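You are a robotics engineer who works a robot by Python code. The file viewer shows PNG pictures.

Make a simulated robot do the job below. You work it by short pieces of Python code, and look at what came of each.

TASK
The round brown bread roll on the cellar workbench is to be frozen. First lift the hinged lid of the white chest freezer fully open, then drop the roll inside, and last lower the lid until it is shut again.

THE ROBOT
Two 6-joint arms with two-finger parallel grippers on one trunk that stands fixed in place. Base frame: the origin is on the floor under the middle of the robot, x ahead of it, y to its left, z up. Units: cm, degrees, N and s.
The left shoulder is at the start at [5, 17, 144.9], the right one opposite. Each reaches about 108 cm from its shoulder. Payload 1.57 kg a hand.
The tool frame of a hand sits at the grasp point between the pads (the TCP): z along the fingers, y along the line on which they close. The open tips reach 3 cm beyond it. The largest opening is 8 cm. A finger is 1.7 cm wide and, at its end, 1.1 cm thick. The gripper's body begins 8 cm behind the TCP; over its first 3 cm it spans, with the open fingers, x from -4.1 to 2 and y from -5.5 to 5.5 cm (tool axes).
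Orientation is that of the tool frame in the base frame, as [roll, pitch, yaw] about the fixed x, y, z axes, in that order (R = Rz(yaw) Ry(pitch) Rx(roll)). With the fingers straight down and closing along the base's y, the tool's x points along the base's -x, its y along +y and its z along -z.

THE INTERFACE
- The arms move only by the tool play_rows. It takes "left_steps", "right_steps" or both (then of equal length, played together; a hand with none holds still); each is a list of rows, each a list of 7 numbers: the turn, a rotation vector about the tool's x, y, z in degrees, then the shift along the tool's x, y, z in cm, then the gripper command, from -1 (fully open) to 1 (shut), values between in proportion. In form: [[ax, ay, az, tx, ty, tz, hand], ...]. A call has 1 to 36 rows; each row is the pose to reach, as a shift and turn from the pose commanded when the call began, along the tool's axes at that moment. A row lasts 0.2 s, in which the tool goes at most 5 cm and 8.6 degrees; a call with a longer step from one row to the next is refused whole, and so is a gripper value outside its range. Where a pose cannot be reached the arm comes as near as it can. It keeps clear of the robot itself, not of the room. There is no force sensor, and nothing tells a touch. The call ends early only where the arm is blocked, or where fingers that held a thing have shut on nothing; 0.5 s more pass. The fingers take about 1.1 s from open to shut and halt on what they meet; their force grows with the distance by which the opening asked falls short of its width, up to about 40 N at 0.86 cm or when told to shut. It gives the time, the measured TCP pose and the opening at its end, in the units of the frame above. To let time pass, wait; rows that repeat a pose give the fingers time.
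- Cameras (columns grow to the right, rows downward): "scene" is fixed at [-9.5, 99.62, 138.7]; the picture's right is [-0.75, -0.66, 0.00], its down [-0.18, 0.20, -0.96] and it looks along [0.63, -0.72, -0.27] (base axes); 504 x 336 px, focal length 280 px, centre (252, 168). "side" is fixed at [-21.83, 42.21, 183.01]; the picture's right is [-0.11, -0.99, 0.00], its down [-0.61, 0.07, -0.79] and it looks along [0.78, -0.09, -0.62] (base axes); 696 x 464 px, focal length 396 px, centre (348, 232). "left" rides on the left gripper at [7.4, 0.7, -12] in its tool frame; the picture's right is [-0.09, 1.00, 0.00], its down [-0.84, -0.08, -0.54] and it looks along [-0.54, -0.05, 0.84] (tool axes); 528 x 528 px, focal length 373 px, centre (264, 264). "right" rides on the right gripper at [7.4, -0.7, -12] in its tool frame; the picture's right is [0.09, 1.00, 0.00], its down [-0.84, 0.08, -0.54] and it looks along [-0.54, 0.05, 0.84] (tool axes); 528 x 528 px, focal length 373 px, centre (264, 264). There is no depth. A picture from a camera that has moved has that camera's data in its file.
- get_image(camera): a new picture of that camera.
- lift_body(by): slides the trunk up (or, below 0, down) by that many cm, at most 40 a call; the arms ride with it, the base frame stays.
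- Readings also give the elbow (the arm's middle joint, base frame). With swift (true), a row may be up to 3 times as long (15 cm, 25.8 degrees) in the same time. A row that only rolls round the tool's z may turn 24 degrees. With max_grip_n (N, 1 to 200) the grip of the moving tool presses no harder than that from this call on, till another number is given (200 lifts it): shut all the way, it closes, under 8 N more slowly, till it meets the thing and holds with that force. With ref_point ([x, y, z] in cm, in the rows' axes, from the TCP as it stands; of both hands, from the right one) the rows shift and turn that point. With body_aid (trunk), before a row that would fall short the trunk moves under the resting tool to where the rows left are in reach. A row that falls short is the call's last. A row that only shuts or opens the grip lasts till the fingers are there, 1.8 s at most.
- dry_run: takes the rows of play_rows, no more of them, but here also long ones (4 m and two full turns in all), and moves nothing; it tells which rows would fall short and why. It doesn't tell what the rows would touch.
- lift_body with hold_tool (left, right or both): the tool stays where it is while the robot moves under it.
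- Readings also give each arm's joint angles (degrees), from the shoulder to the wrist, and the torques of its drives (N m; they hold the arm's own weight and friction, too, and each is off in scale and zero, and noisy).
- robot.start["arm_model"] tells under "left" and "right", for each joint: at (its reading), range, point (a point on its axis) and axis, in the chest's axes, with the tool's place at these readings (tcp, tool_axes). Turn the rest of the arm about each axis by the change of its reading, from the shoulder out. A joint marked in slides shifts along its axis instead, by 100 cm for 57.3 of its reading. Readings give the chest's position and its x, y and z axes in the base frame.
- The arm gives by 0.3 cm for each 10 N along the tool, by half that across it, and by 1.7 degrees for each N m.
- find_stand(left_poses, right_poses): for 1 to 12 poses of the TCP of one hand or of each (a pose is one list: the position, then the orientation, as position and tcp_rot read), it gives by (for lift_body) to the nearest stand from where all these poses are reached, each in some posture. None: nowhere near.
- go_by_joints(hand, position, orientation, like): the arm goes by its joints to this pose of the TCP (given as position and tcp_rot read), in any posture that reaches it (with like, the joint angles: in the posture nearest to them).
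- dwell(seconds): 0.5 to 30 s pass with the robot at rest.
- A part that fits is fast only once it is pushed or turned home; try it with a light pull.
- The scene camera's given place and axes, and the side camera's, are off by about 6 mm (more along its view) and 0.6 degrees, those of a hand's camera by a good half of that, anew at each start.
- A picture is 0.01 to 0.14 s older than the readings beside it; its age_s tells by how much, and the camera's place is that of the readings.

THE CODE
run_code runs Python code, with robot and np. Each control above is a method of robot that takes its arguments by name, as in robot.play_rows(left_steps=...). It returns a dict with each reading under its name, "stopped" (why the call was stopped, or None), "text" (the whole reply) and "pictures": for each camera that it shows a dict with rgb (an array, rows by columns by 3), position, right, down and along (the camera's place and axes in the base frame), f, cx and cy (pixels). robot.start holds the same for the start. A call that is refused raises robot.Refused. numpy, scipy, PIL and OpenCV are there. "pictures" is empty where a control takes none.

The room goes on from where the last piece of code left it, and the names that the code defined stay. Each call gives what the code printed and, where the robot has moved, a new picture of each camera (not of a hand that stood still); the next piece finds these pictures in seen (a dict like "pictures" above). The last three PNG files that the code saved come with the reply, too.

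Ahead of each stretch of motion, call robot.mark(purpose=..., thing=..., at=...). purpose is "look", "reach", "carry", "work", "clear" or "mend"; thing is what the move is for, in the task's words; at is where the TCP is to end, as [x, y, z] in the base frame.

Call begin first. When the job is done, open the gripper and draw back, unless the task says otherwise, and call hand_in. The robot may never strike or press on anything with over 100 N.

Request:
begin()

```text
The code runs in /workdir/runs/start0.
clock: 0.0
left_position: [79.32, 17.03, 122.67]
left_tcp_rot: [-179.9, 0.0, 179.9]
left_grip_width: 7.99
left_joint angles: [0.0, 0.0, 9.3, 10.3, 0.0, -90.0, 0.0]
left_joint torques: [0.01, -0.03, 0.22, -0.13, 0.0, -0.04, 0.01]
left_elbow: [69.43, 17.15, 144.89]
right_position: [79.28, -16.96, 122.77]
right_tcp_rot: [-180.0, -0.1, -180.0]
right_grip_width: 8.0
right_joint angles: [0.0, 0.0, 8.8, 10.9, 0.0, -90.0, 0.0]
right_joint torques: [-0.09, 0.03, -0.01, -0.27, -0.01, -0.03, 0.0]
right_elbow: [69.42, -16.99, 144.96]
trunk travel left (down, up): [-95.4, 1.6]
chest position: [0.14, 0.05, 144.84]
chest axes: [[1.0, 0.0, -0.0009], [0.0, 1.0, 0.0], [0.0009, 0.0, 1.0]]
at 0 s; pictures: scene, right, left, side
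```

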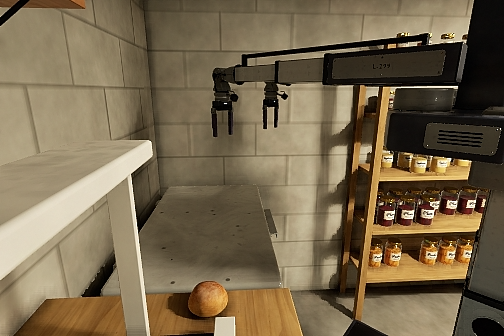

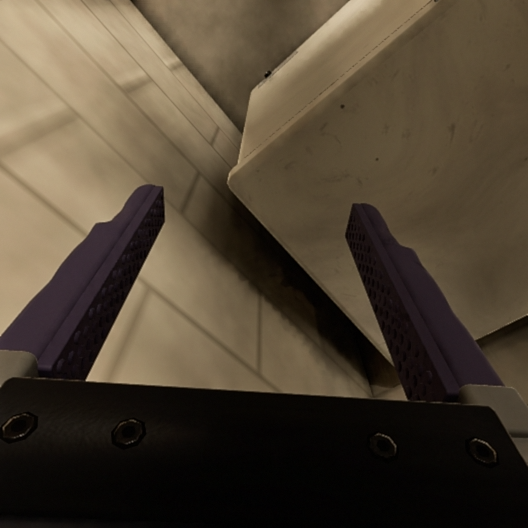

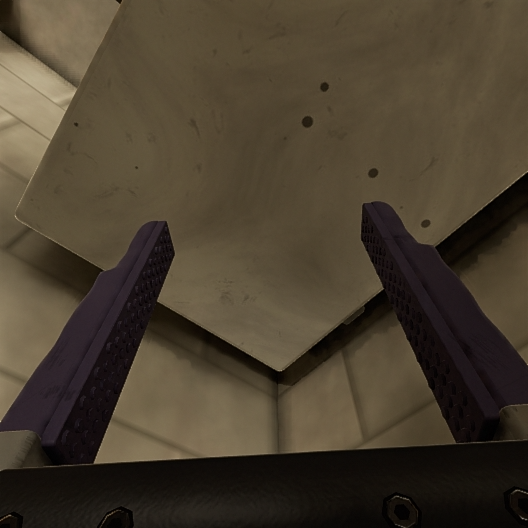

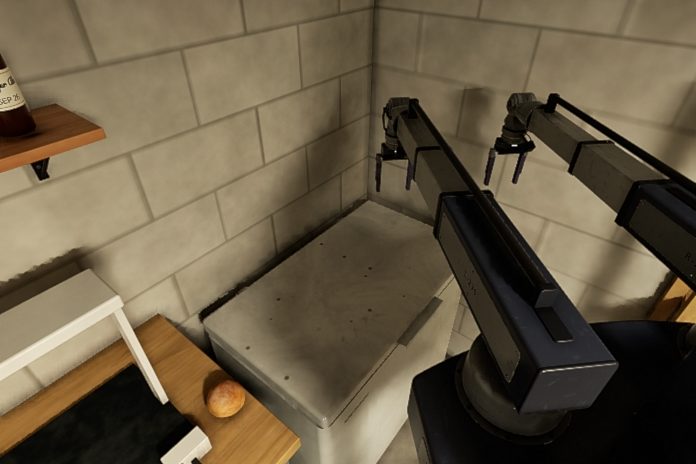

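```python
import json
s=robot.start
print([k for k in s])
print(json.dumps(s['arm_model'],default=lambda o:o.tolist()))
print(s['text'])
from PIL import Image
for k,p in s['pictures'].items():
    print(k,{a:b for a,b in p.items() if a!='rgb'})
Image.fromarray(s['pictures']['scene']['rgb']).resize((1512,1008),Image.LANCZOS).save('scene0.png')
Image.fromarray(s['pictures']['side']['rgb']).resize((1740,1160),Image.LANCZOS).save('side0.png')
```

```text
['stopped', 'text', 'clock', 'left_position', 'left_tcp_rot', 'left_grip_width', 'left_joint angles', 'left_joint torques', 'left_elbow', 'right_position', 'right_tcp_rot', 'right_grip_width', 'right_joint angles', 'right_joint torques', 'right_elbow', 'trunk travel left (down, up)', 'chest position', 'chest axes', 'pictures', 'arm_model']
{"left": {"at": [0.0, 0.0, 9.32, 10.3, 0.01, -89.98, -0.02], "range": [[-107.0, 107.0], [0.0, 0.0], [0.0, 14.0], [0.0, 14.0], [-164.0, 164.0], [-115.0, 115.0], [-172.0, 172.0]], "point": [[4.88, 17.0, -10.93], [4.87, 17.0, 0.07], [49.14, 17.0, 0.11], [69.12, 17.0, 0.13], [69.12, 17.0, 0.13], [79.12, 17.01, 0.14], [79.12, 17.0, -6.36]], "axis": [[-0.0009, 0.0, 1.0], [0.0, 0.0, 0.0], [1.0, 0.0001, 0.0009], [1.0, 0.0001, 0.0009], [-1.0, -0.0001, -0.0009], [0.0001, -1.0, 0.0001], [-0.0013, 0.0001, 1.0]], "slides": [false, false, true, true, false, false, false], "tcp": [79.14, 17.0, -21.86], "tool_axes": [[-1.0, 0.0002, -0.0013], [0.0002, 1.0, -0.0001], [0.0013, -0.0001, -1.0]]}, "right": {"at": [0.0, 0.0, 8.77, 10.86, 0.0, -90.0, 0.0], "range": [[-107.0, 107.0], [0.0, 0.0], [0.0, 14.0], [0.0, 14.0], [-164.0, 164.0], [-115.0, 115.0], [-172.0, 172.0]], "point": [[4.88, -17.0, -10.93], [4.87, -17.0, 0.07], [48.18, -17.0, 0.11], [69.12, -17.0, 0.13], [69.12, -17.0, 0.13], [79.12, -17.0, 0.14], [79.13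, -17.0, -6.36]], "axis": [[0.0009, 0.0, -1.0], [0.0, 0.0, 0.0], [1.0, 0.0, 0.0009], [1.0, 0.0, 0.0009], [1.0, 0.0, 0.0009], [0.0, -1.0, 0.0001], [0.0009, -0.0001, -1.0]], "slides": [false, false, true, true, false, false, false], "tcp": [79.14, -17.01, -21.86], "tool_axes": [[-1.0, 0.0001, -0.0009], [0.0001, 1.0, -0.0001], [0.0009, -0.0001, -1.0]]}}
clock: 0.0
left_position: [79.32, 17.03, 122.67]
left_tcp_rot: [-179.9, 0.0, 179.9]
left_grip_width: 7.99
left_joint angles: [0.0, 0.0, 9.3, 10.3, 0.0, -90.0, 0.0]
left_joint torques: [0.01, -0.03, 0.22, -0.13, 0.0, -0.04, 0.01]
left_elbow: [69.43, 17.15, 144.89]
right_position: [79.28, -16.96, 122.77]
right_tcp_rot: [-180.0, -0.1, -180.0]
right_grip_width: 8.0
right_joint angles: [0.0, 0.0, 8.8, 10.9, 0.0, -90.0, 0.0]
right_joint torques: [-0.09, 0.03, -0.01, -0.27, -0.01, -0.03, 0.0]
right_elbow: [69.42, -16.99, 144.96]
trunk travel left (down, up): [-95.4, 1.6]
chest position: [0.14, 0.05, 144.84]
chest axes: [[1.0, 0.0, -0.0009], [0.0, 1.0, 0.0], [0.0009, 0.0, 1.0]]
scene {'position': array([ -9.5 ,  99.62, 138.7 ]), 'right': array([-0.7525, -0.6586,  0.    ]), 'down': array([-0.1769,  0.2021, -0.9632]), 'along': array([ 0.6344, -0.7248, -0.2686]), 'f': 280.2, 'cx': 252.0, 'cy': 168.0, 'age_s': 0.07}
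right {'position': array([ 71.96, -17.73, 134.7 ]), 'right': array([-0.0928,  0.9957, -0.002 ]), 'down': array([0.8372, 0.0792, 0.5412]), 'along': array([ 0.539 ,  0.0486, -0.8409]), 'f': 372.6, 'cx': 264.0, 'cy': 264.0, 'age_s': 0.077}
left {'position': array([ 71.95,  17.74, 134.83]), 'right': array([ 0.0914,  0.9958, -0.0014]), 'down': array([ 0.8374, -0.0761,  0.5413]), 'along': array([ 0.5389, -0.0507, -0.8409]), 'f': 372.6, 'cx': 264.0, 'cy': 264.0, 'age_s': 0.079}
side {'position': array([-21.83,  42.21, 183.01]), 'right': array([-0.1124, -0.9937,  0.    ]), 'down': array([-0.6119,  0.0692, -0.7879]), 'along': array([ 0.7829, -0.0886, -0.6158]), 'f': 396.1, 'cx': 348.0, 'cy': 232.0, 'age_s': 0.085}
at 0 s; pictures: scene0.png, side0.png
```

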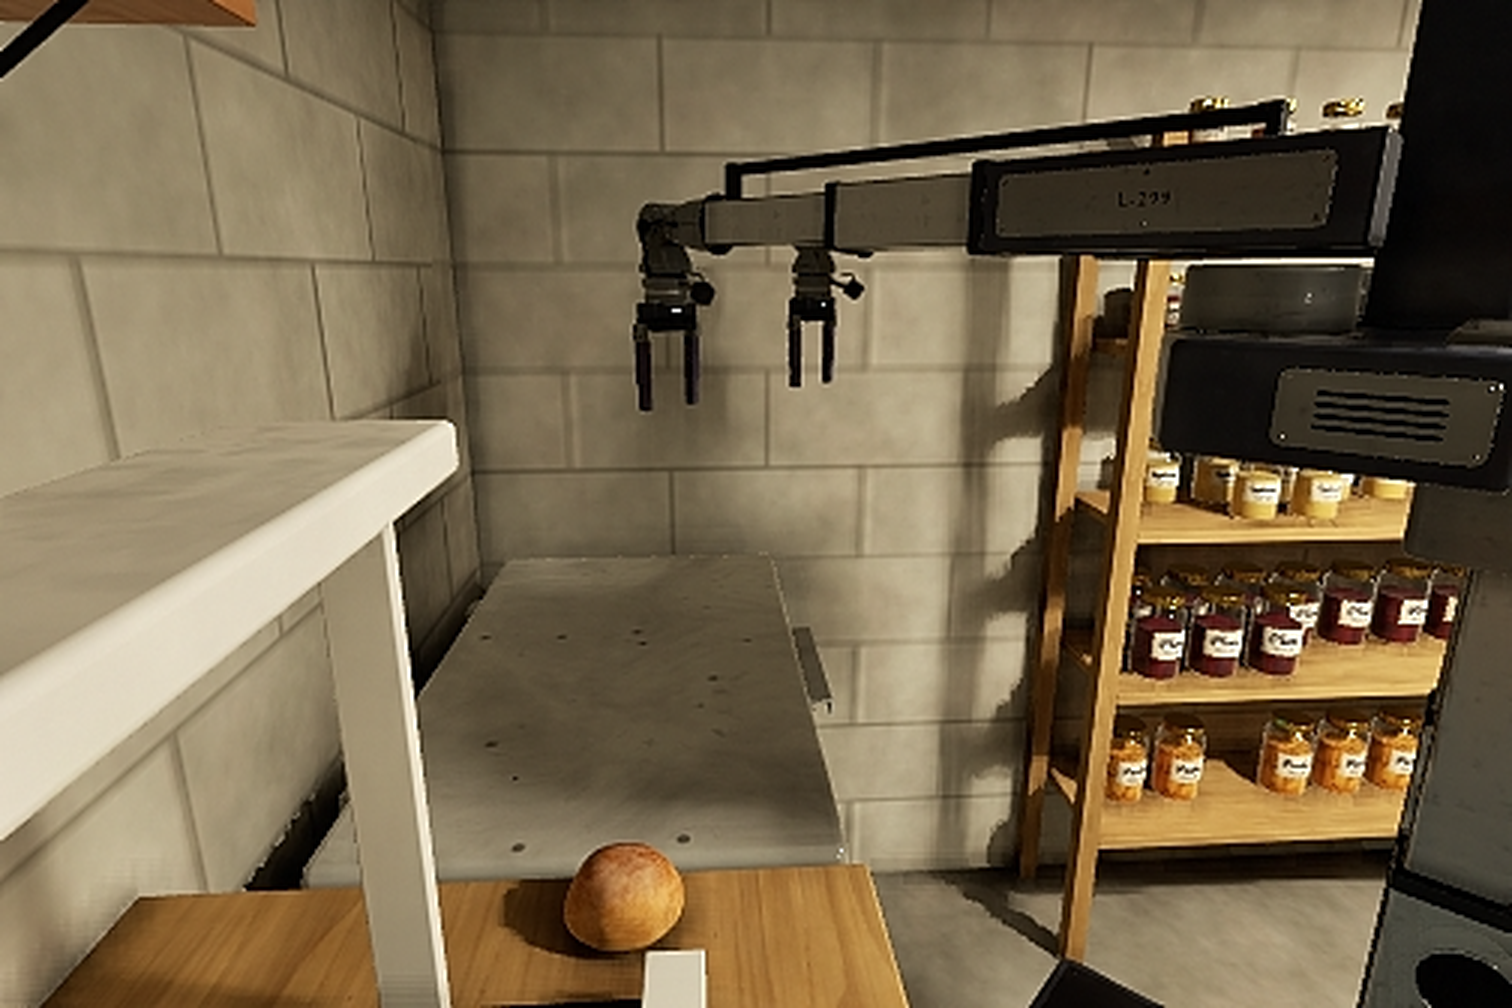

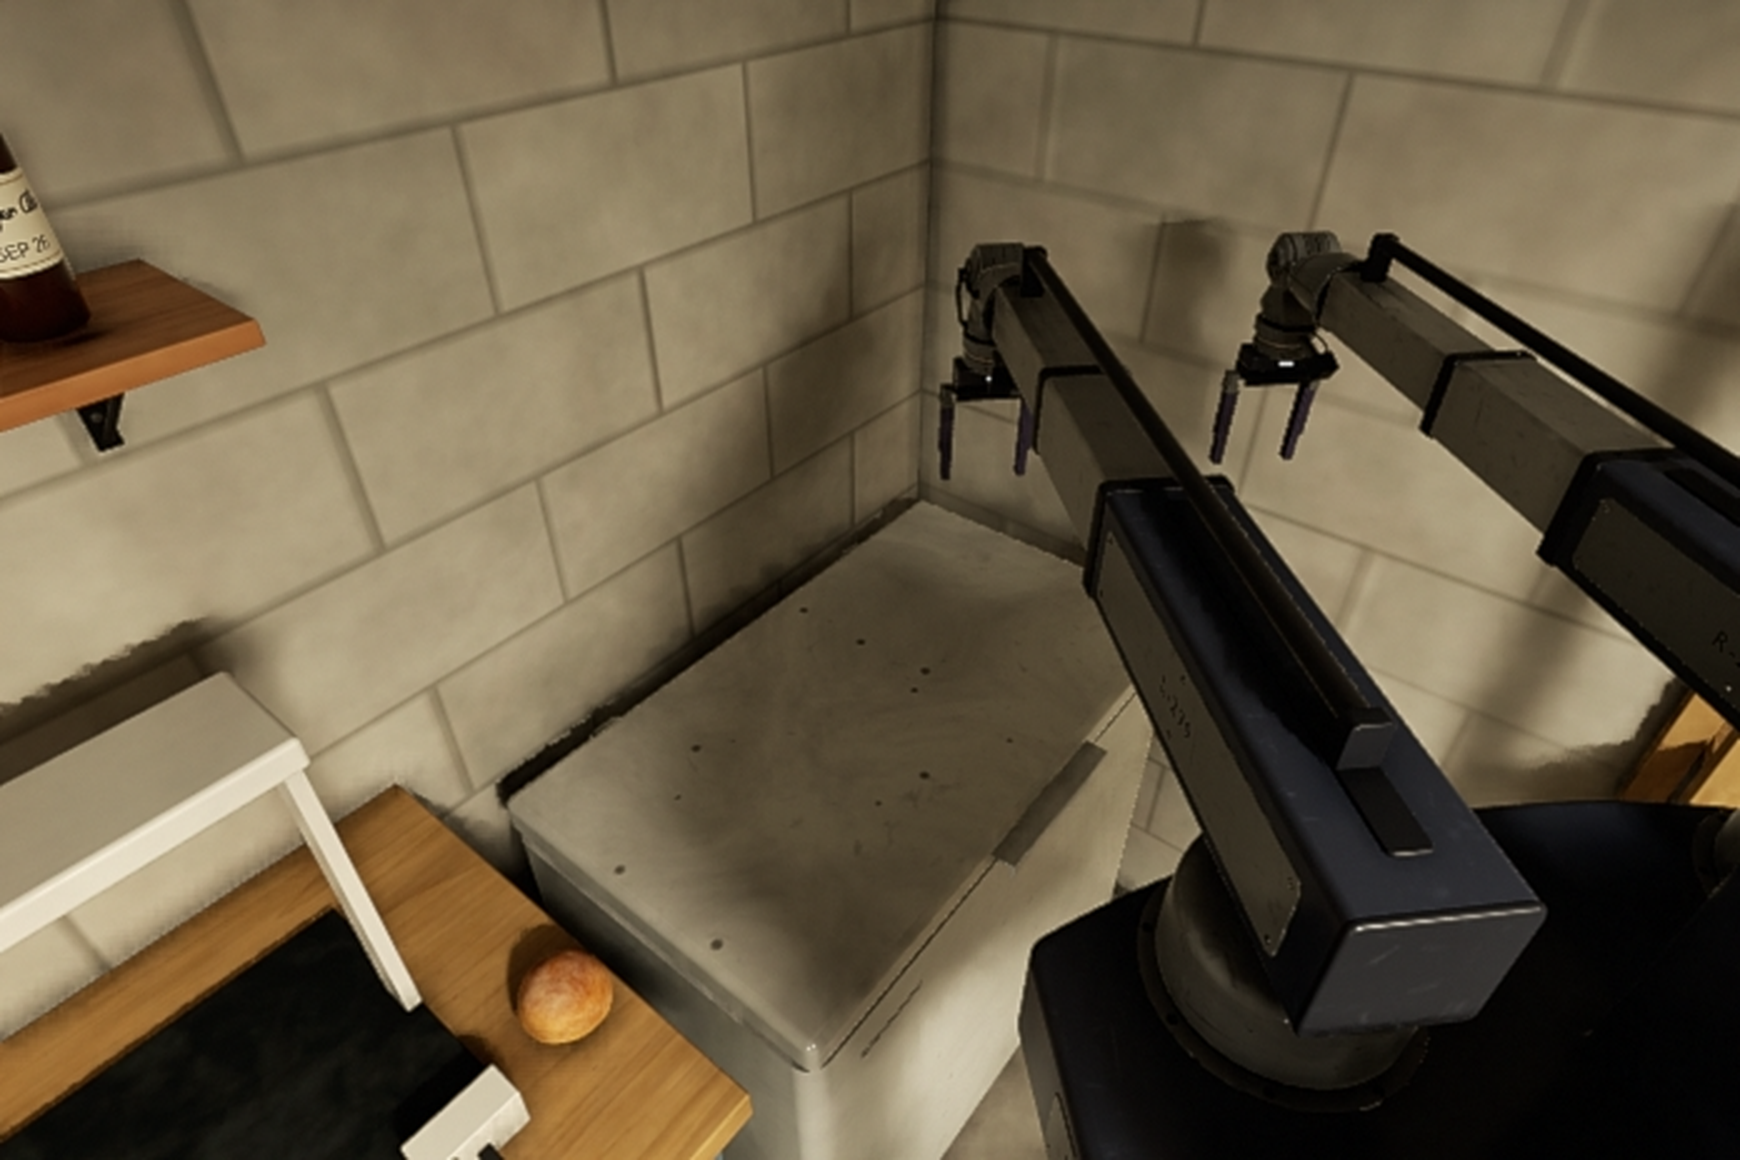

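```python
P0=s['pictures']
def crop(p,box,sc,name,gain=1.0):
    from PIL import ImageDraw
    a=np.clip(p['rgb'].astype(float)*gain,0,255).astype(np.uint8)
    im=Image.fromarray(a).crop(box).resize(((box[2]-box[0])*sc,(box[3]-box[1])*sc),Image.BICUBIC)
    d=ImageDraw.Draw(im)
    st=10 if sc>=5 else 20
    for x in range((box[0]//st+1)*st,box[2],st):
        X=(x-box[0])*sc; d.line([(X,0),(X,8)],fill=(0,255,0)); d.text((X+2,8),str(x),fill=(0,255,0))
    for y in range((box[1]//st+1)*st,box[3],st):
        Y=(y-box[1])*sc; d.line([(0,Y),(8,Y)],fill=(0,255,0)); d.text((10,Y-4),str(y),fill=(0,255,0))
    im.save(name)
def ray(p,u,v):
    d=np.array(p['along'])+np.array(p['right'])*(u-p['cx'])/p['f']+np.array(p['down'])*(v-p['cy'])/p['f']
    return np.array(p['position'],float),d/np.linalg.norm(d)
def tri(obs):
    A=np.zeros((3,3));b=np.zeros(3);rs=[ray(*o) for o in obs]
    for o,d in rs:
        M=np.eye(3)-np.outer(d,d);A+=M;b+=M@o
    X=np.linalg.solve(A,b)
    return X,[round(float(np.linalg.norm(np.cross(X-o,d))),2) for o,d in rs]
def onz(p,u,v,z):
    o,d=ray(p,u,v);return o+d*(z-o[2])/d[2]
def proj(p,X):
    d=np.array(X)-p['position'];z=d@p['along']
    return np.array([p['cx']+p['f']*(d@p['right'])/z,p['cy']+p['f']*(d@p['down'])/z])
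np.set_printoptions(precision=2,suppress=True)
crop(P0['scene'],(230,175,310,305),9,'a.png',1.3)
crop(P0['side'],(370,260,480,370),10,'b.png',1.5)
crop(P0['side'],(140,290,380,464),6,'c.png',1.3)
```

```text
at 0 s; pictures: a.png, b.png, c.png
```

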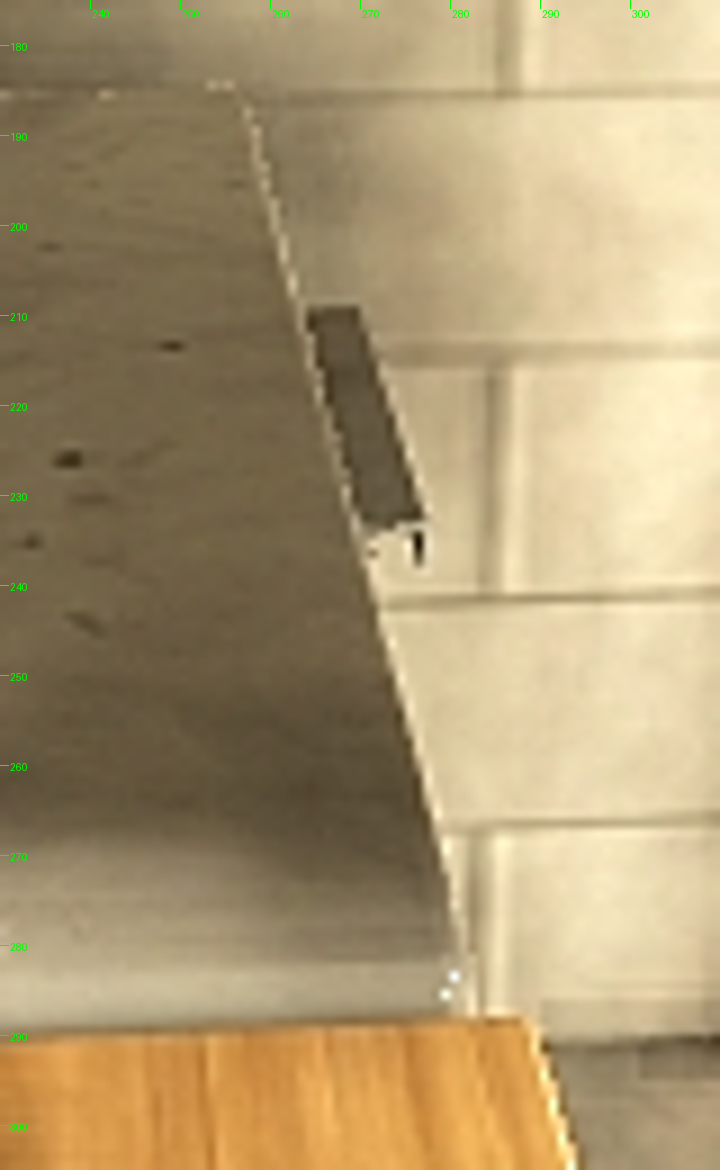

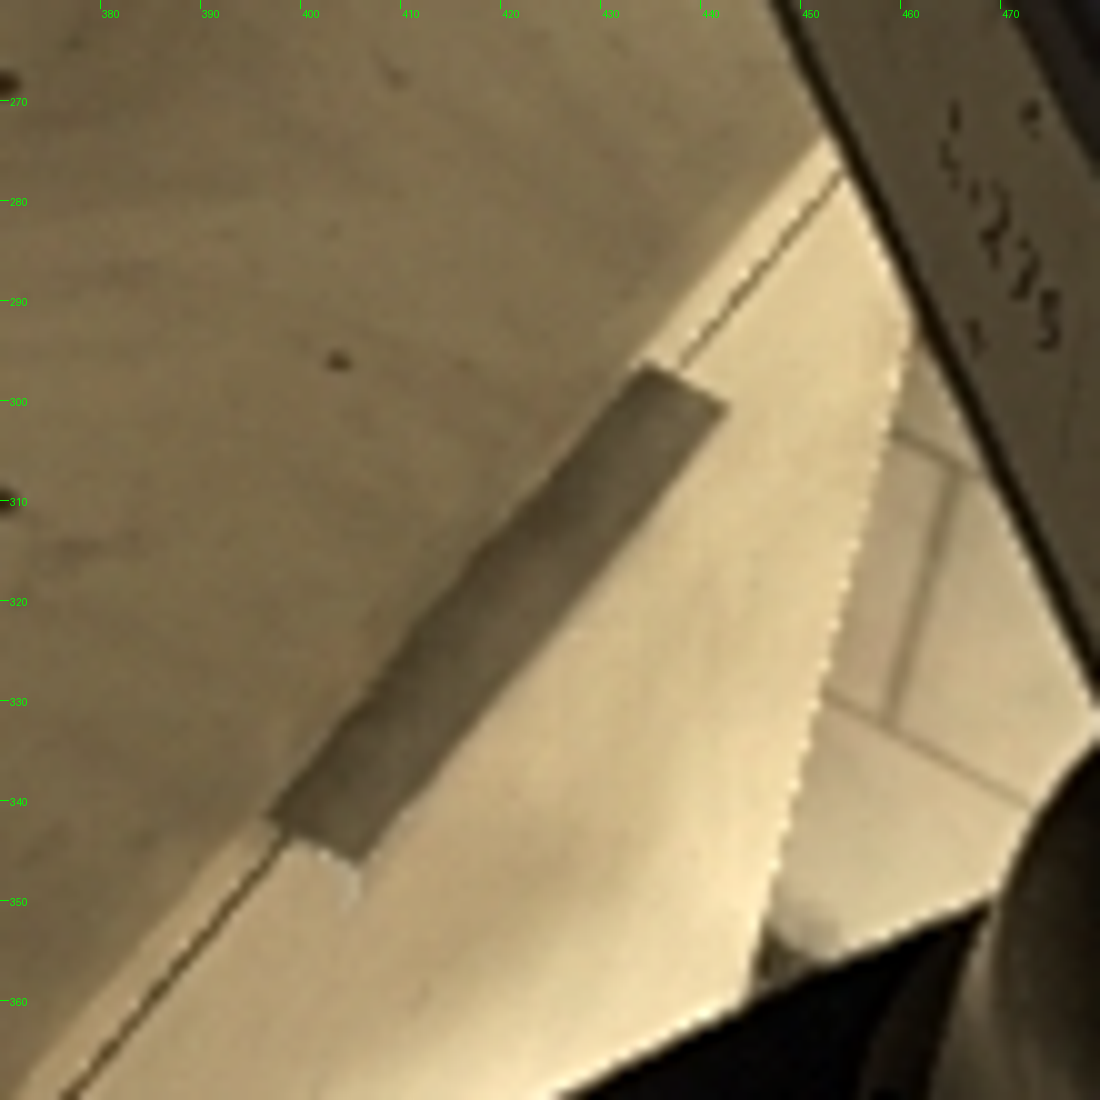

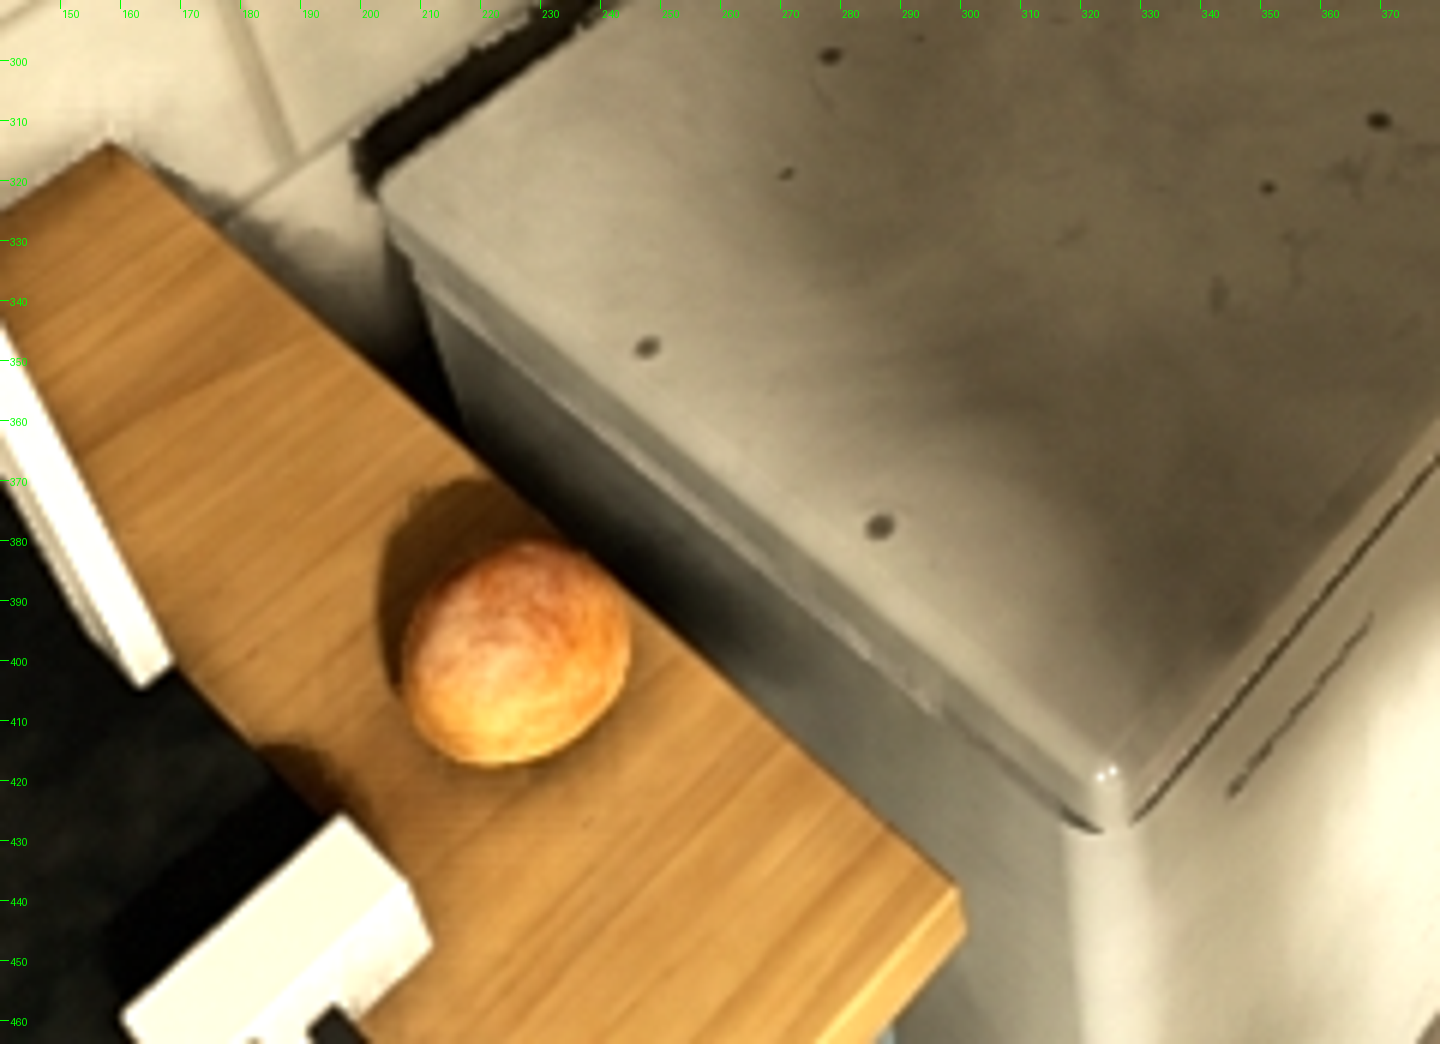

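```python
S,D,L,R_=P0['scene'],P0['side'],P0['left'],P0['right']
F={
'spotA':[(S,518/3,848/3),(D,248,347.8)],
'spotB':[(S,684/3,839/3),(D,286.7,377.7)],
'spotC':[(S,491/3,744/3),(D,278.4,299.2)],
'spotD':[(S,713/3,678/3),(D,369.8,310)],
'spotE':[(S,485/3,637/3),(D,803.5/2.5,610/2.5),(L,425.8,223.8)],
'spotF':[(S,562/3,637/3),(D,860.5/2.5,642/2.5),(L,373.5,173.3)],
'spotG':[(S,637/3,632/3),(D,925/2.5,671/2.5),(L,307.5,122)],
'spotH':[(S,642/3,644/3),(D,914/2.5,690/2.5),(L,324.7,87)],
'spotI':[(S,249,213.3),(D,403.8,296)],
'lidNF':[(S,281,282.5),(D,324.5,417.5)],
'lidFB':[(S,505/3,559/3),(D,922/2.5,501/2.5),(L,281,372)],
'lidFF':[(S,257,184.5),(L,15,215),(R_,228,180)],
'lidNB':[(S,303/3,872/3),(D,202.5,320.5)],
'hNo':[(S,277.3,232.7),(D,406.2,346.3)],
'hNi':[(S,270.3,234),(D,396.5,341.8)],
'hFo':[(S,269.7,209),(D,442.8,300.5)],
'hFi':[(S,263.7,209.3),(D,434.3,296.2)],
'hlip':[(S,276.6,237.8),(D,405.2,351)],
'benchF':[(S,288.7,288),(D,299.8,437.7)],
'benchB':[(S,138/3,897/3),(D,158.5,313.5)],
'roll':[(S,624/3,897/3),(D,226,398.7)],
'whiteTop':[(S,452/3,421/3),(D,299/2.5,738/2.5)],
'whiteTopB':[(S,287/3,421/3),(D,224/2.5,670/2.5)],
'box1':[(S,647/3,951/3),(D,197,425.5)],
'box2':[(S,702/3,951/3),(D,208,437)],
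}
T={}
for k,o in F.items():
    T[k],e=tri(o);print(k,T[k],e)
```

```text
spotA [51.37 63.41 85.96] [0.57, 0.57]
spotB [40.59 52.13 85.84] [0.62, 0.62]
spotC [69.34 55.11 85.94] [0.52, 0.52]
spotD [62.07 25.92 85.35] [0.62, 0.62]
spotE [98.14 39.01 84.94] [0.49, 1.05, 0.79]
spotF [89.96 30.95 84.56] [0.54, 0.95, 0.67]
spotG [82.55 22.24 84.52] [0.61, 0.9, 0.46]
spotH [78.74 24.48 84.51] [0.58, 0.81, 0.36]
spotI [66.87 13.69 85.24] [0.61, 0.61]
lidNF [28.74 42.6  85.37] [0.63, 0.63]
lidFB [128.55  15.71  84.15] [0.5, 1.52, 1.06]
lidFF [ 91.59 -20.96  84.61] [0.39, 0.58, 0.91]
lidNB [62.74 78.19 86.32] [0.52, 0.52]
hNo [48.7  16.94 83.41] [0.72, 0.72]
hNi [50.45 19.45 83.35] [0.55, 0.55]
hFo [65.19  0.59 83.38] [0.7, 0.7]
hFi [67.13  2.92 83.52] [0.58, 0.58]
hlip [48.81 17.04 81.07] [0.81, 0.81]
benchF [22.21 48.52 90.46] [0.74, 0.74]
benchB [62.47 89.85 91.37] [0.48, 0.48]
roll [32.37 66.02 92.73] [0.75, 0.75]
whiteTop [ 31.1   77.22 130.91] [0.2, 0.2]
whiteTopB [ 37.07  83.65 131.73] [0.67, 0.67]
box1 [24.62 70.62 96.03] [0.6, 0.6]
box2 [22.16 67.96 95.57] [0.71, 0.71]
at 0 s; pictures: none, as the robot has not moved
```

```python
for rows in ([[0,0,0,0,0,4*i,-1] for i in range(1,9)],):
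    r=robot.dry_run(left_steps=rows);print(r['text']);print([k for k in r])
    r=robot.dry_run(left_steps=rows,right_steps=rows);print(r['text'])
    try:
        r=robot.dry_run(left_steps=rows,body_aid='trunk');print(r['text'])
    except Exception as e: print('E',e)
print([m for m in dir(robot) if not m.startswith('_')])
```

```text
left hand would fall short: row 1, 2, 3, 4, 5, 6, 7, 8 (row 1: the arm can't take that pose from this posture; short by 3.9 cm and 0.0 degrees; no clear posture reaches the last pose from here; with body_aid the robot looks for a place from which the rows are in reach)
['stopped', 'text', 'left hand would fall short', 'pictures']
left hand would fall short: row 1, 2, 3, 4, 5, 6, 7, 8 (row 1: the arm can't take that pose from this posture; short by 3.9 cm and 0.0 degrees; no clear posture reaches the last pose from here; with body_aid the robot looks for a place from which the rows are in reach)
right hand would fall short: row 1, 2, 3, 4, 5, 6, 7, 8 (row 1: the arm can't take that pose from this posture; short by 3.9 cm and 0.0 degrees; no clear posture reaches the last pose from here; with body_aid the robot looks for a place from which the rows are in reach)
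left hand would fall short: row 1, 2, 3, 4, 5, 6, 7, 8 (row 1: the arm can't take that pose from this posture; short by 3.9 cm and 0.0 degrees; no clear posture reaches the last pose from here; with body_aid the robot looks for a place from which the rows are in reach)
['Refused', 'start']
at 0 s; pictures: scene, side
```

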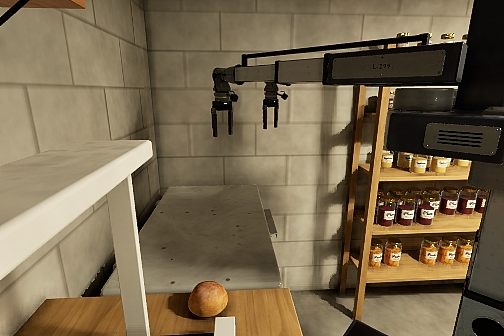

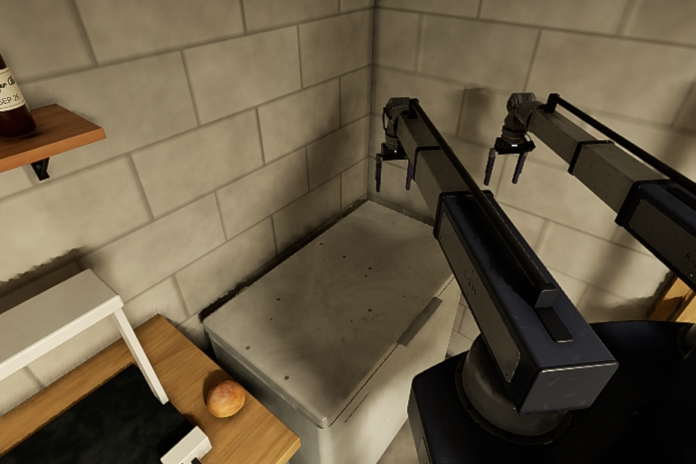

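```python
for dz in (0.2,0.5,1,2,-0.5,-1,-1.5):
    r=robot.dry_run(left_steps=[[0,0,0,0,0,dz,-1]]);print(dz,r['text'])
r=robot.dry_run(left_steps=[[0,0,0,0,0,0.3*i,-1] for i in range(1,30)]);print(r['text'])
rows=[]
for i in range(1,10):
    a=np.radians(8*i)
    rows.append([0,-8*i,0,-22*np.sin(a),0,22*np.cos(a)-22,-1])
print(robot.dry_run(left_steps=rows)['text'])
print(robot.dry_run(left_steps=[[0,0,0,3*i,0,0,-1] for i in range(1,14)])['text'])
print(robot.dry_run(left_steps=[[0,0,0,-1*i,0,0,-1] for i in range(1,20)])['text'])
print(robot.find_stand(left_poses=[[32,66,93,180,0,180]])['text'])
```

```text
0.2 every row is in reach
0.5 left hand would fall short: row 1 (row 1: the arm can't take that pose from this posture; short by 0.5 cm and 0.0 degrees; no clear posture reaches the last pose from here; with body_aid the robot looks for a place from which the rows are in reach)
1 left hand would fall short: row 1 (row 1: the arm can't take that pose from this posture; short by 1.0 cm and 0.0 degrees; no clear posture reaches the last pose from here; with body_aid the robot looks for a place from which the rows are in reach)
2 left hand would fall short: row 1 (row 1: the arm can't take that pose from this posture; short by 2.0 cm and 0.0 degrees; no clear posture reaches the last pose from here; with body_aid the robot looks for a place from which the rows are in reach)
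-0.5 left hand would fall short: row 1 (row 1: the arm can't take that pose from this posture; short by 0.5 cm and 0.0 degrees; no clear posture reaches the last pose from here; with body_aid the robot looks for a place from which the rows are in reach)
-1 left hand would fall short: row 1 (row 1: the arm can't take that pose from this posture; short by 1.0 cm and 0.0 degrees; no clear posture reaches the last pose from here; with body_aid the robot looks for a place from which the rows are in reach)
-1.5 left hand would fall short: row 1 (row 1: the arm can't take that pose from this posture; short by 1.5 cm and 0.0 degrees; no clear posture reaches the last pose from here; with body_aid the robot looks for a place from which the rows are in reach)
left hand would fall short: row 2, 3, 4, 5, 6, 7, 8, 9, 10, 11, 12, 13, 14, 15, 16, 17, 18, 19, 20, 21, 22, 23, 24, 25, 26, 27, 28, 29 (row 2: the arm can't take that pose from this posture; short by 0.6 cm and 0.0 degrees; no clear posture reaches the last pose from here; with body_aid the robot looks for a place from which the rows are in reach)
every row is in reach
left hand would fall short: row 12, 13 (row 12: joint 2, 3 at its end (1 is at the shoulder); short by 2.5 cm and 0.0 degrees; no clear posture reaches the last pose from here; with body_aid the robot looks for a place from which the rows are in reach)
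left hand would fall short: row 14, 15, 16, 17, 18, 19 (row 14: joint 2, 3 at its end (1 is at the shoulder); short by 1.0 cm and 0.0 degrees; no clear posture reaches the last pose from here; with body_aid the robot looks for a place from which the rows are in reach)
by: -30.0
at 0 s; pictures: scene, side
```

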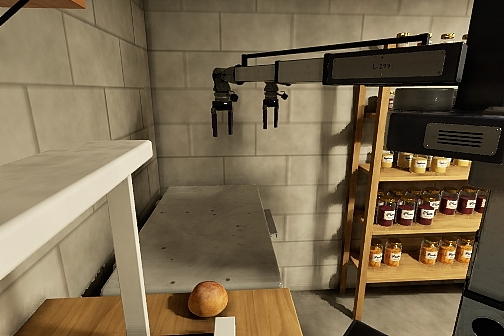

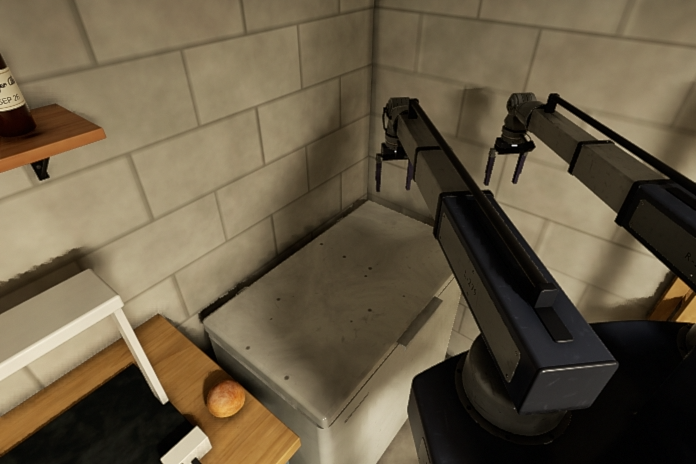

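```python
def avg(cam,n=4):
    ps=[robot.get_image(camera=cam)['pictures'][cam] for _ in range(n)]
    p=dict(ps[-1]);p['rgb']=np.mean([q['rgb'].astype(float) for q in ps],0).round().astype(np.uint8);return p
crop(S,(200,60,300,145),11,'a.png',1.8)
crop(D,(360,85,550,200),7,'b.png',1.8)
crop(L,(230,160,528,420),4,'c.png',2.2)
for h in ('left','right'):
    p=np.array(s[h+'_position'])
    for sg in (1,-1):
        X=p+[0,sg*4.55,-3]
        print(h,sg,proj(S,X),proj(D,X))
```

```text
left 1 [215.34 136.77] [378.13 187.73]
left -1 [230.76 134.29] [407.58 185.96]
right 1 [265.71 128.48] [486.25 181.02]
right -1 [276.36 126.77] [514.3  179.34]
at 0 s; pictures: a.png, b.png, c.png
```

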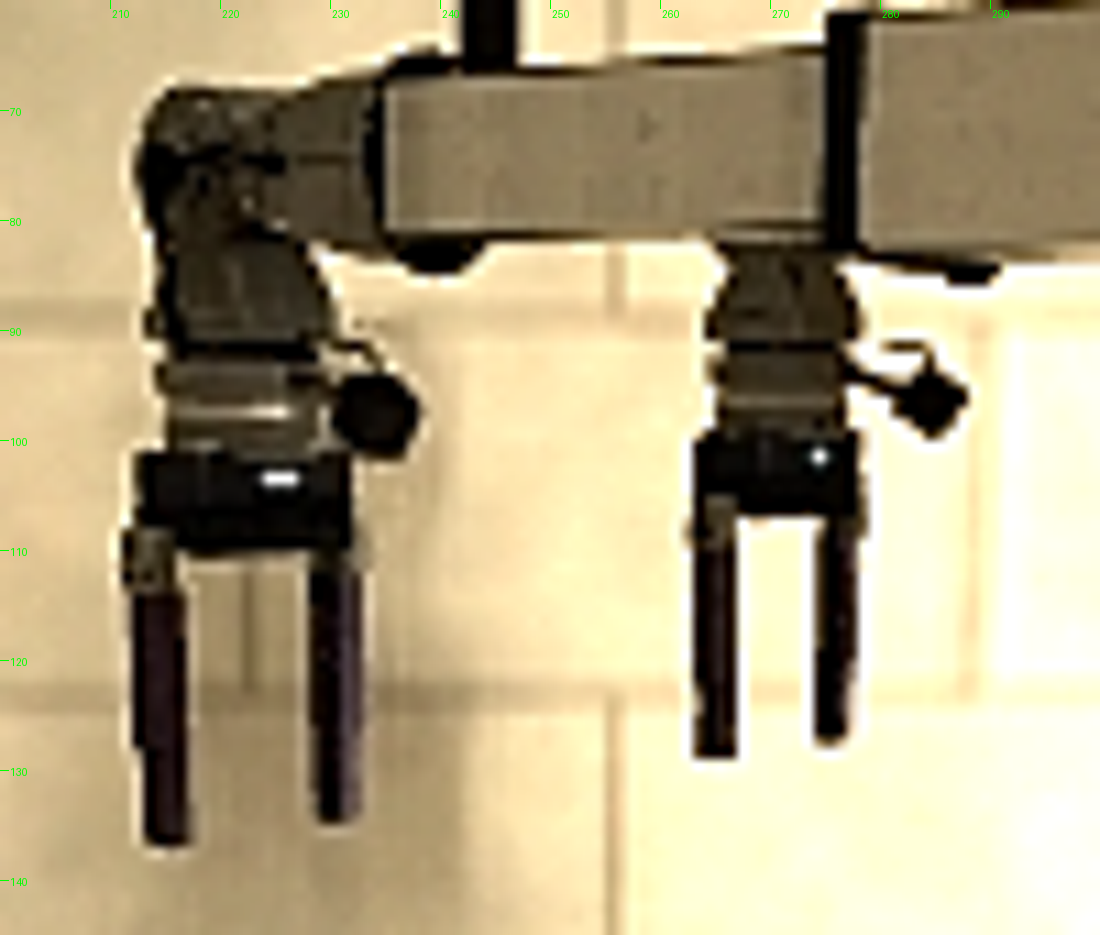

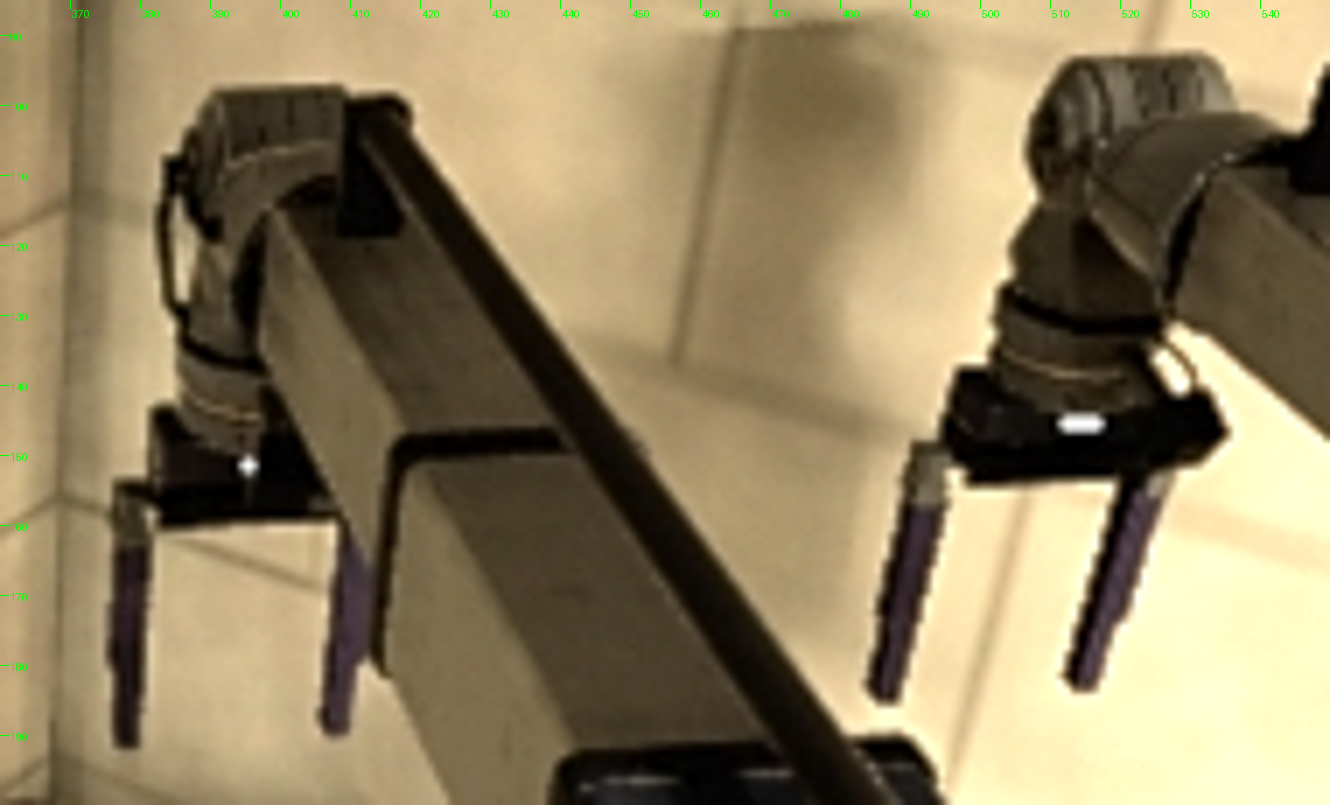

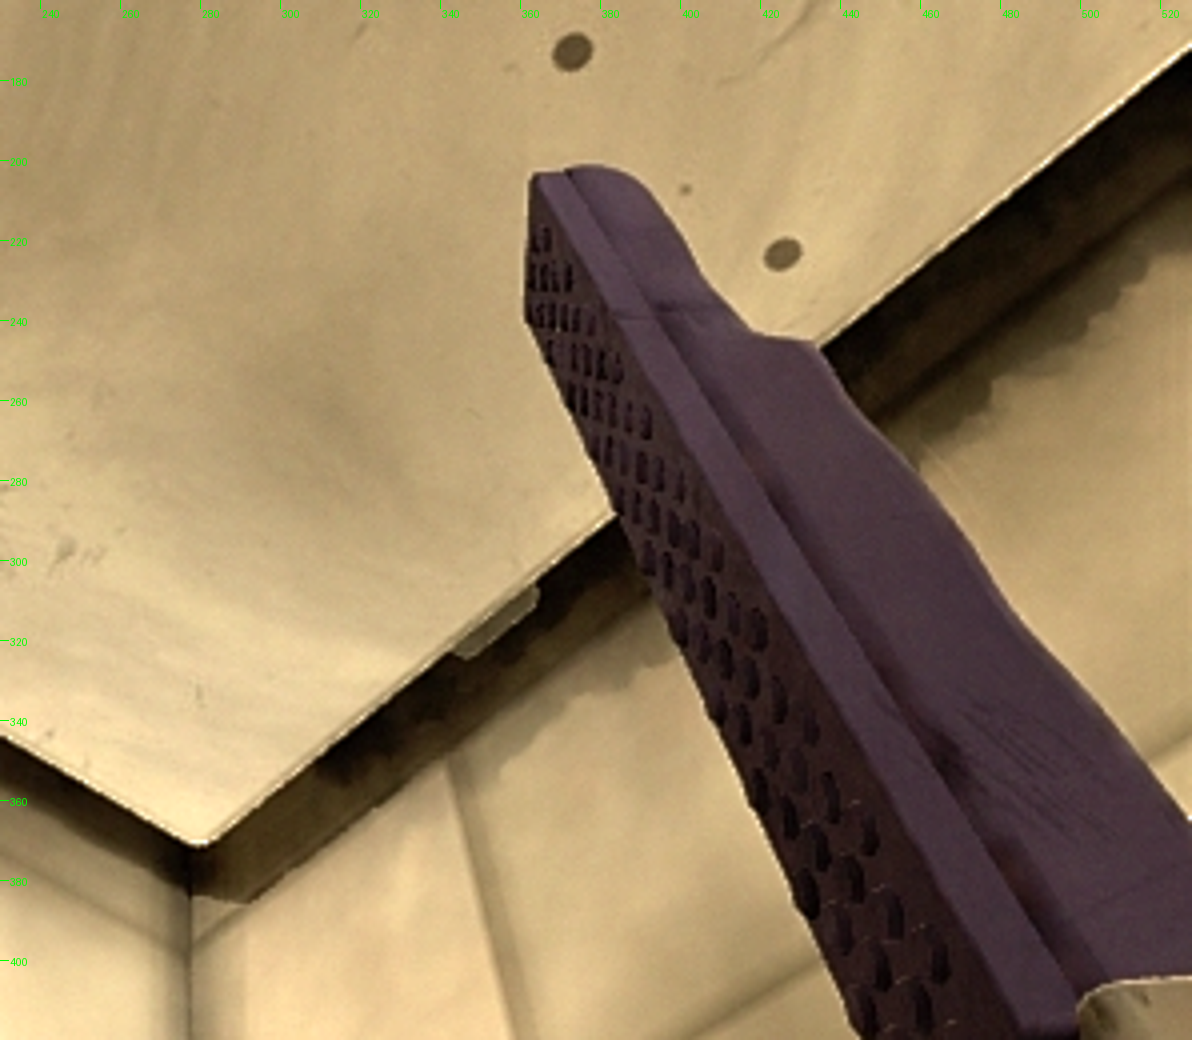

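```python
from scipy.spatial.transform import Rotation as Ro
from scipy.optimize import least_squares
def adj(p,x):
    q=dict(p);M=np.array([p['right'],p['down'],p['along']]).T
    M2=M@Ro.from_rotvec(np.radians(x[:3])).as_matrix()
    q['right'],q['down'],q['along']=M2.T;q['position']=p['position']+M@x[3:6];return q
lp,rp=np.array(s['left_position']),np.array(s['right_position'])
known=[(lp+[0,4.5,-3],[(S,215.1,136.7),(D,378,191)]),(lp+[0,-4.5,-3],[(S,230.5,134.6),(D,407.7,189.3)]),
(rp+[0,4.5,-3],[(S,265,128.7),(D,486.3,184.6)]),(rp+[0,-4.5,-3],[(S,275.4,127.3),(D,514.4,183)])]
F['wallA']=[(S,441/3,151/3),(D,931/2.5,160/2.5)]
F['wallB']=[(S,453/3,264/3),(D,924/2.5,286/2.5)]
F['wallC']=[(S,464/3,370/3),(D,921/2.5,391/2.5)]
for k in('wallA','wallB','wallC'):
    T[k],e=tri(F[k]);print(k,T[k],e)
names=[k for k in F if k not in('whiteTopB','whiteTop')]
ci={id(S):0,id(D):1,id(L):2,id(R_):3}
def res(x):
    C=x[:24].reshape(4,6);X=x[27:].reshape(-1,3);r=[]
    cams=[adj(p,C[i]) for i,p in enumerate((S,D,L,R_))]
    for i in range(4):
        f=1 if i<2 else .6
        r+=list(C[i,:3]/(.45*f))+list(C[i,3:]/(np.array([.45,.45,.8])*f))
    for Xk,ob in known:
        for p,u,v in ob:r+=list((proj(cams[ci[id(p)]],Xk)-[u,v])/.6)
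    for k,Xk in zip(names,X):
        sg=.4 if k.startswith('spot') else (2.5 if k.startswith('lid') else 1.5 if k.startswith(('wall','roll')) else .7)
        for p,u,v in F[k]:r+=list((proj(cams[ci[id(p)]],Xk)-[u,v])/sg)
        if k.startswith('spot'):r.append((Xk[2]-x[24])/.03)
        if k.startswith('lid'):r.append((Xk[2]-x[24]+.3)/.2)
        if k.startswith('bench'):r.append((Xk[2]-x[25])/.05)
        if k in('hNo','hNi','hFo','hFi'):r.append((Xk[2]-x[26])/.05)
    return np.array(r)
x0=np.r_[np.zeros(24),85,90,83,np.concatenate([T[k] for k in names])]
sol=least_squares(res,x0,loss='soft_l1');x=sol.x
C=x[:24].reshape(4,6);print(C,x[24:27],sol.cost)
B=dict(zip(names,x[27:].reshape(-1,3)))
d=(B['lidFF']-B['lidNF'])+(B['lidFB']-B['lidNB']);ang=np.arctan2(d[1],d[0]);print(np.degrees(ang))
U=np.array([np.cos(ang),np.sin(ang),0]);N=np.array([-U[1],U[0],0]);Z=np.array([0,0,1.])
M=np.array([U,N,Z])
for k in B:print(k,B[k],M@B[k])
S2,D2,L2,R2=[adj(p,C[i]) for i,p in enumerate((S,D,L,R_))]
def onn(p,u,v,n,ax=None):
    ax=N if ax is None else ax
    o,d=ray(p,u,v);return o+d*(n-o@ax)/(d@ax)
nf=(M@B['lidNF'])[1]
print('gap',M@onn(D2,329,426.5,nf-.3),M@onn(D2,377,370,nf-.3),M@onn(D2,450,282,nf-.3))
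print('post foot',M@onz(S2,1072/3,960/3,0),M@onz(S2,1028/3,878/3,0))
print('wall foot',M@onz(S2,950/3,870/3,0))
print('white',M@tri([(S2,452/3,421/3),(D2,299/2.5,738/2.5)])[0])
print('shoulders',M@[5,17,0],M@[5,-17,0])
for z in(80,81,82,83,84):print('hinge',M@onz(L2,347,324.5,z),M@onz(L2,364.5,311,z))
print('back edge',M@onz(L2,330,333,x[24]-.2),M@onz(L2,500,193,x[24]-.2))
```

```text
wallA [113.51  23.86 151.31] [6.86, 6.86]
wallB [112.14  24.32 135.09] [6.82, 6.82]
wallC [112.53  23.95 118.86] [6.69, 6.69]
[[ 0.1   0.04 -0.08  0.15  0.18 -0.72]
 [ 0.41  0.09 -0.13 -0.08 -0.16  0.4 ]
 [ 0.4  -0.16  0.09  0.06 -0.38  0.28]
 [-0.14  0.09  0.01  0.1   0.14  0.12]] [85.23 90.12 83.37] 79.32926638766696
-45.121130751408515
spotA [52.56 63.08 85.22] [-7.61 81.75 85.22]
spotB [41.51 51.68 85.23] [-7.34 65.88 85.23]
spotC [70.83 54.67 85.23] [11.23 88.77 85.23]
spotD [62.91 25.39 85.22] [26.4  62.49 85.22]
spotE [98.06 38.89 85.23] [41.63 96.93 85.23]
spotF [89.7  30.84 85.22] [41.44 85.32 85.22]
spotG [82.26 22.19 85.22] [42.32 73.94 85.22]
spotH [78.44 24.37 85.22] [38.08 72.79 85.22]
spotI [67.67 13.14 85.23] [38.44 57.22 85.23]
lidNF [29.4  42.14 84.93] [-9.12 50.56 84.93]
lidFB [127.78  15.68  84.92] [ 79.05 101.61  84.92]
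lidFF [ 91.1  -20.73  84.89] [78.98 49.93 84.89]
lidNB [64.75 78.08 84.93] [ -9.63 100.98  84.93]
hNo [49.31 16.44 83.37] [23.14 46.54 83.37]
hNi [51.09 18.98 83.37] [22.6  49.6  83.37]
hFo [65.96 -0.03 83.37] [46.56 46.72 83.37]
hFi [68.08  2.24 83.37] [46.46 49.82 83.37]
hlip [49.46 16.49 80.93] [23.22 46.68 80.93]
benchF [22.73 48.13 90.12] [-18.07  50.07  90.12]
benchB [64.49 90.04 90.12] [-18.3  109.24  90.12]
roll [33.23 65.72 92.08] [-23.12  69.92  92.08]
box1 [25.39 70.36 95.33] [-31.94  67.64  95.33]
box2 [22.85 67.68 94.95] [-31.84  63.94  94.95]
wallA [142.04  14.33 140.42] [ 90.07 110.76 140.42]
wallB [138.74  15.3  121.44] [ 87.05 109.1  121.44]
wallC [135.88  15.66 103.95] [ 84.78 107.34 103.95]
gap [-8.03 50.26 79.12] [13.72 50.26 78.75] [60.04 50.26 79.43]
post foot [ 61.33 -12.01   0.  ] [ 86.03 -12.09   0.  ]
wall foot [89.91  5.61  0.  ]
white [-32.1   76.91 130.86]
shoulders [-8.52 15.54  0.  ] [15.57 -8.45  0.  ]
hinge [ 65.03 106.42  80.  ] [ 60.61 106.5   80.  ]
hinge [ 64.53 105.63  81.  ] [ 60.2  105.71  81.  ]
hinge [ 64.04 104.84  82.  ] [ 59.78 104.91  82.  ]
hinge [ 63.54 104.05  83.  ] [ 59.37 104.12  83.  ]
hinge [ 63.05 103.26  84.  ] [ 58.95 103.33  84.  ]
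back edge [ 65.85 101.59  85.03] [ 32.06 101.13  85.03]
at 0 s; pictures: none, as the robot has not moved
```

```python
F['wallA']=[(S,441/3,151/3),(D,936/2.5,20/2.5)]
F['wallB']=[(S,453/3,264/3),(D,931/2.5,160/2.5)]
F['wallC']=[(S,464/3,370/3),(D,924/2.5,286/2.5)]
for k in('wallA','wallB','wallC'):
    T[k],e=tri(F[k]);print(k,T[k],e)
x0=np.r_[np.zeros(24),85,90,83,np.concatenate([T[k] for k in names])]
sol=least_squares(res,x0,loss='soft_l1');x=sol.x
C=x[:24].reshape(4,6);print(C,x[24:27],sol.cost)
B=dict(zip(names,x[27:].reshape(-1,3)))
d=(B['lidFF']-B['lidNF'])+(B['lidFB']-B['lidNB']);ang=np.arctan2(d[1],d[0]);print(np.degrees(ang))
U=np.array([np.cos(ang),np.sin(ang),0]);N=np.array([-U[1],U[0],0]);Z=np.array([0,0,1.])
M=np.array([U,N,Z])
for k in B:print(k,B[k],M@B[k])
S2,D2,L2,R2=[adj(p,C[i]) for i,p in enumerate((S,D,L,R_))]
nf=(M@B['hNi'])[1]
print('gap',M@onn(D2,329,426.5,nf),M@onn(D2,377,370,nf),M@onn(D2,450,282,nf))
print('post foot',M@onz(S2,1072/3,960/3,0),M@onz(S2,1028/3,878/3,0))
print('wall foot',M@onz(S2,950/3,870/3,0))
print('R gap',M@onn(R2,340,78,79.3,U),M@onn(R2,400,30,79.3,U))
crop(R_,(200,0,460,220),5,'a.png',1.6)
print(robot.start['pictures'].keys())
```

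```text
wallA [139.72  14.53 158.84] [0.43, 0.43]
wallB [139.38  14.51 139.45] [0.32, 0.32]
wallC [137.26  15.37 120.05] [0.47, 0.47]
[[ 0.12  0.02 -0.05  0.18  0.22 -0.81]
 [ 0.36  0.09 -0.11 -0.07 -0.27  0.41]
 [ 0.39 -0.17  0.1   0.06 -0.37  0.31]
 [-0.14  0.09  0.01  0.09  0.15  0.12]] [85.19 90.06 83.33] 8.808035665978064
-45.13432256138659
spotA [52.6  63.1  85.19] [-7.62 81.8  85.19]
spotB [41.54 51.7  85.19] [-7.34 65.91 85.19]
spotC [70.88 54.69 85.19] [11.24 88.82 85.19]
spotD [62.94 25.39 85.19] [26.41 62.52 85.19]
spotE [98.1  38.9  85.19] [41.63 96.97 85.19]
spotF [89.74 30.84 85.19] [41.45 85.36 85.19]
spotG [82.29 22.19 85.19] [42.33 73.98 85.19]
spotH [78.48 24.37 85.19] [38.09 72.82 85.19]
spotI [67.7  13.13 85.19] [38.45 57.25 85.19]
lidNF [29.41 42.15 84.89] [-9.12 50.58 84.89]
lidFB [127.84  15.68  84.88] [ 79.07 101.67  84.88]
lidFF [ 91.14 -20.74  84.85] [78.99 49.96 84.85]
lidNB [64.82 78.12 84.9 ] [ -9.64 101.05  84.9 ]
hNo [49.33 16.43 83.33] [23.15 46.55 83.33]
hNi [51.12 18.98 83.33] [22.6  49.62 83.33]
hFo [65.97 -0.03 83.33] [46.56 46.74 83.33]
hFi [68.1   2.23 83.34] [46.46 49.84 83.34]
hlip [49.49 16.48 80.89] [23.23 46.7  80.89]
benchF [22.75 48.14 90.06] [-18.07  50.09  90.06]
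benchB [64.59 90.1  90.06] [-18.3  109.34  90.06]
roll [33.26 65.74 92.03] [-23.13  69.95  92.03]
box1 [25.42 70.38 95.28] [-31.95  67.67  95.28]
box2 [22.87 67.7  94.9 ] [-31.85  63.97  94.9 ]
wallA [140.76  14.21 159.53] [ 89.22 109.79 159.53]
wallB [140.69  14.09 140.02] [ 89.27 109.66 140.02]
wallC [138.84  14.81 120.38] [ 87.45 108.86 120.38]
gap [-8.72 49.62 81.02] [12.63 49.62 80.64] [58.12 49.62 81.28]
post foot [ 61.31 -11.89   0.  ] [ 86.01 -11.97   0.  ]
wall foot [89.9   5.73  0.  ]
R gap [ 79.3   -7.3  361.72] [ 79.3   24.36 204.09]
dict_keys(['scene', 'right', 'left', 'side'])
at 0 s; pictures: a.png
```

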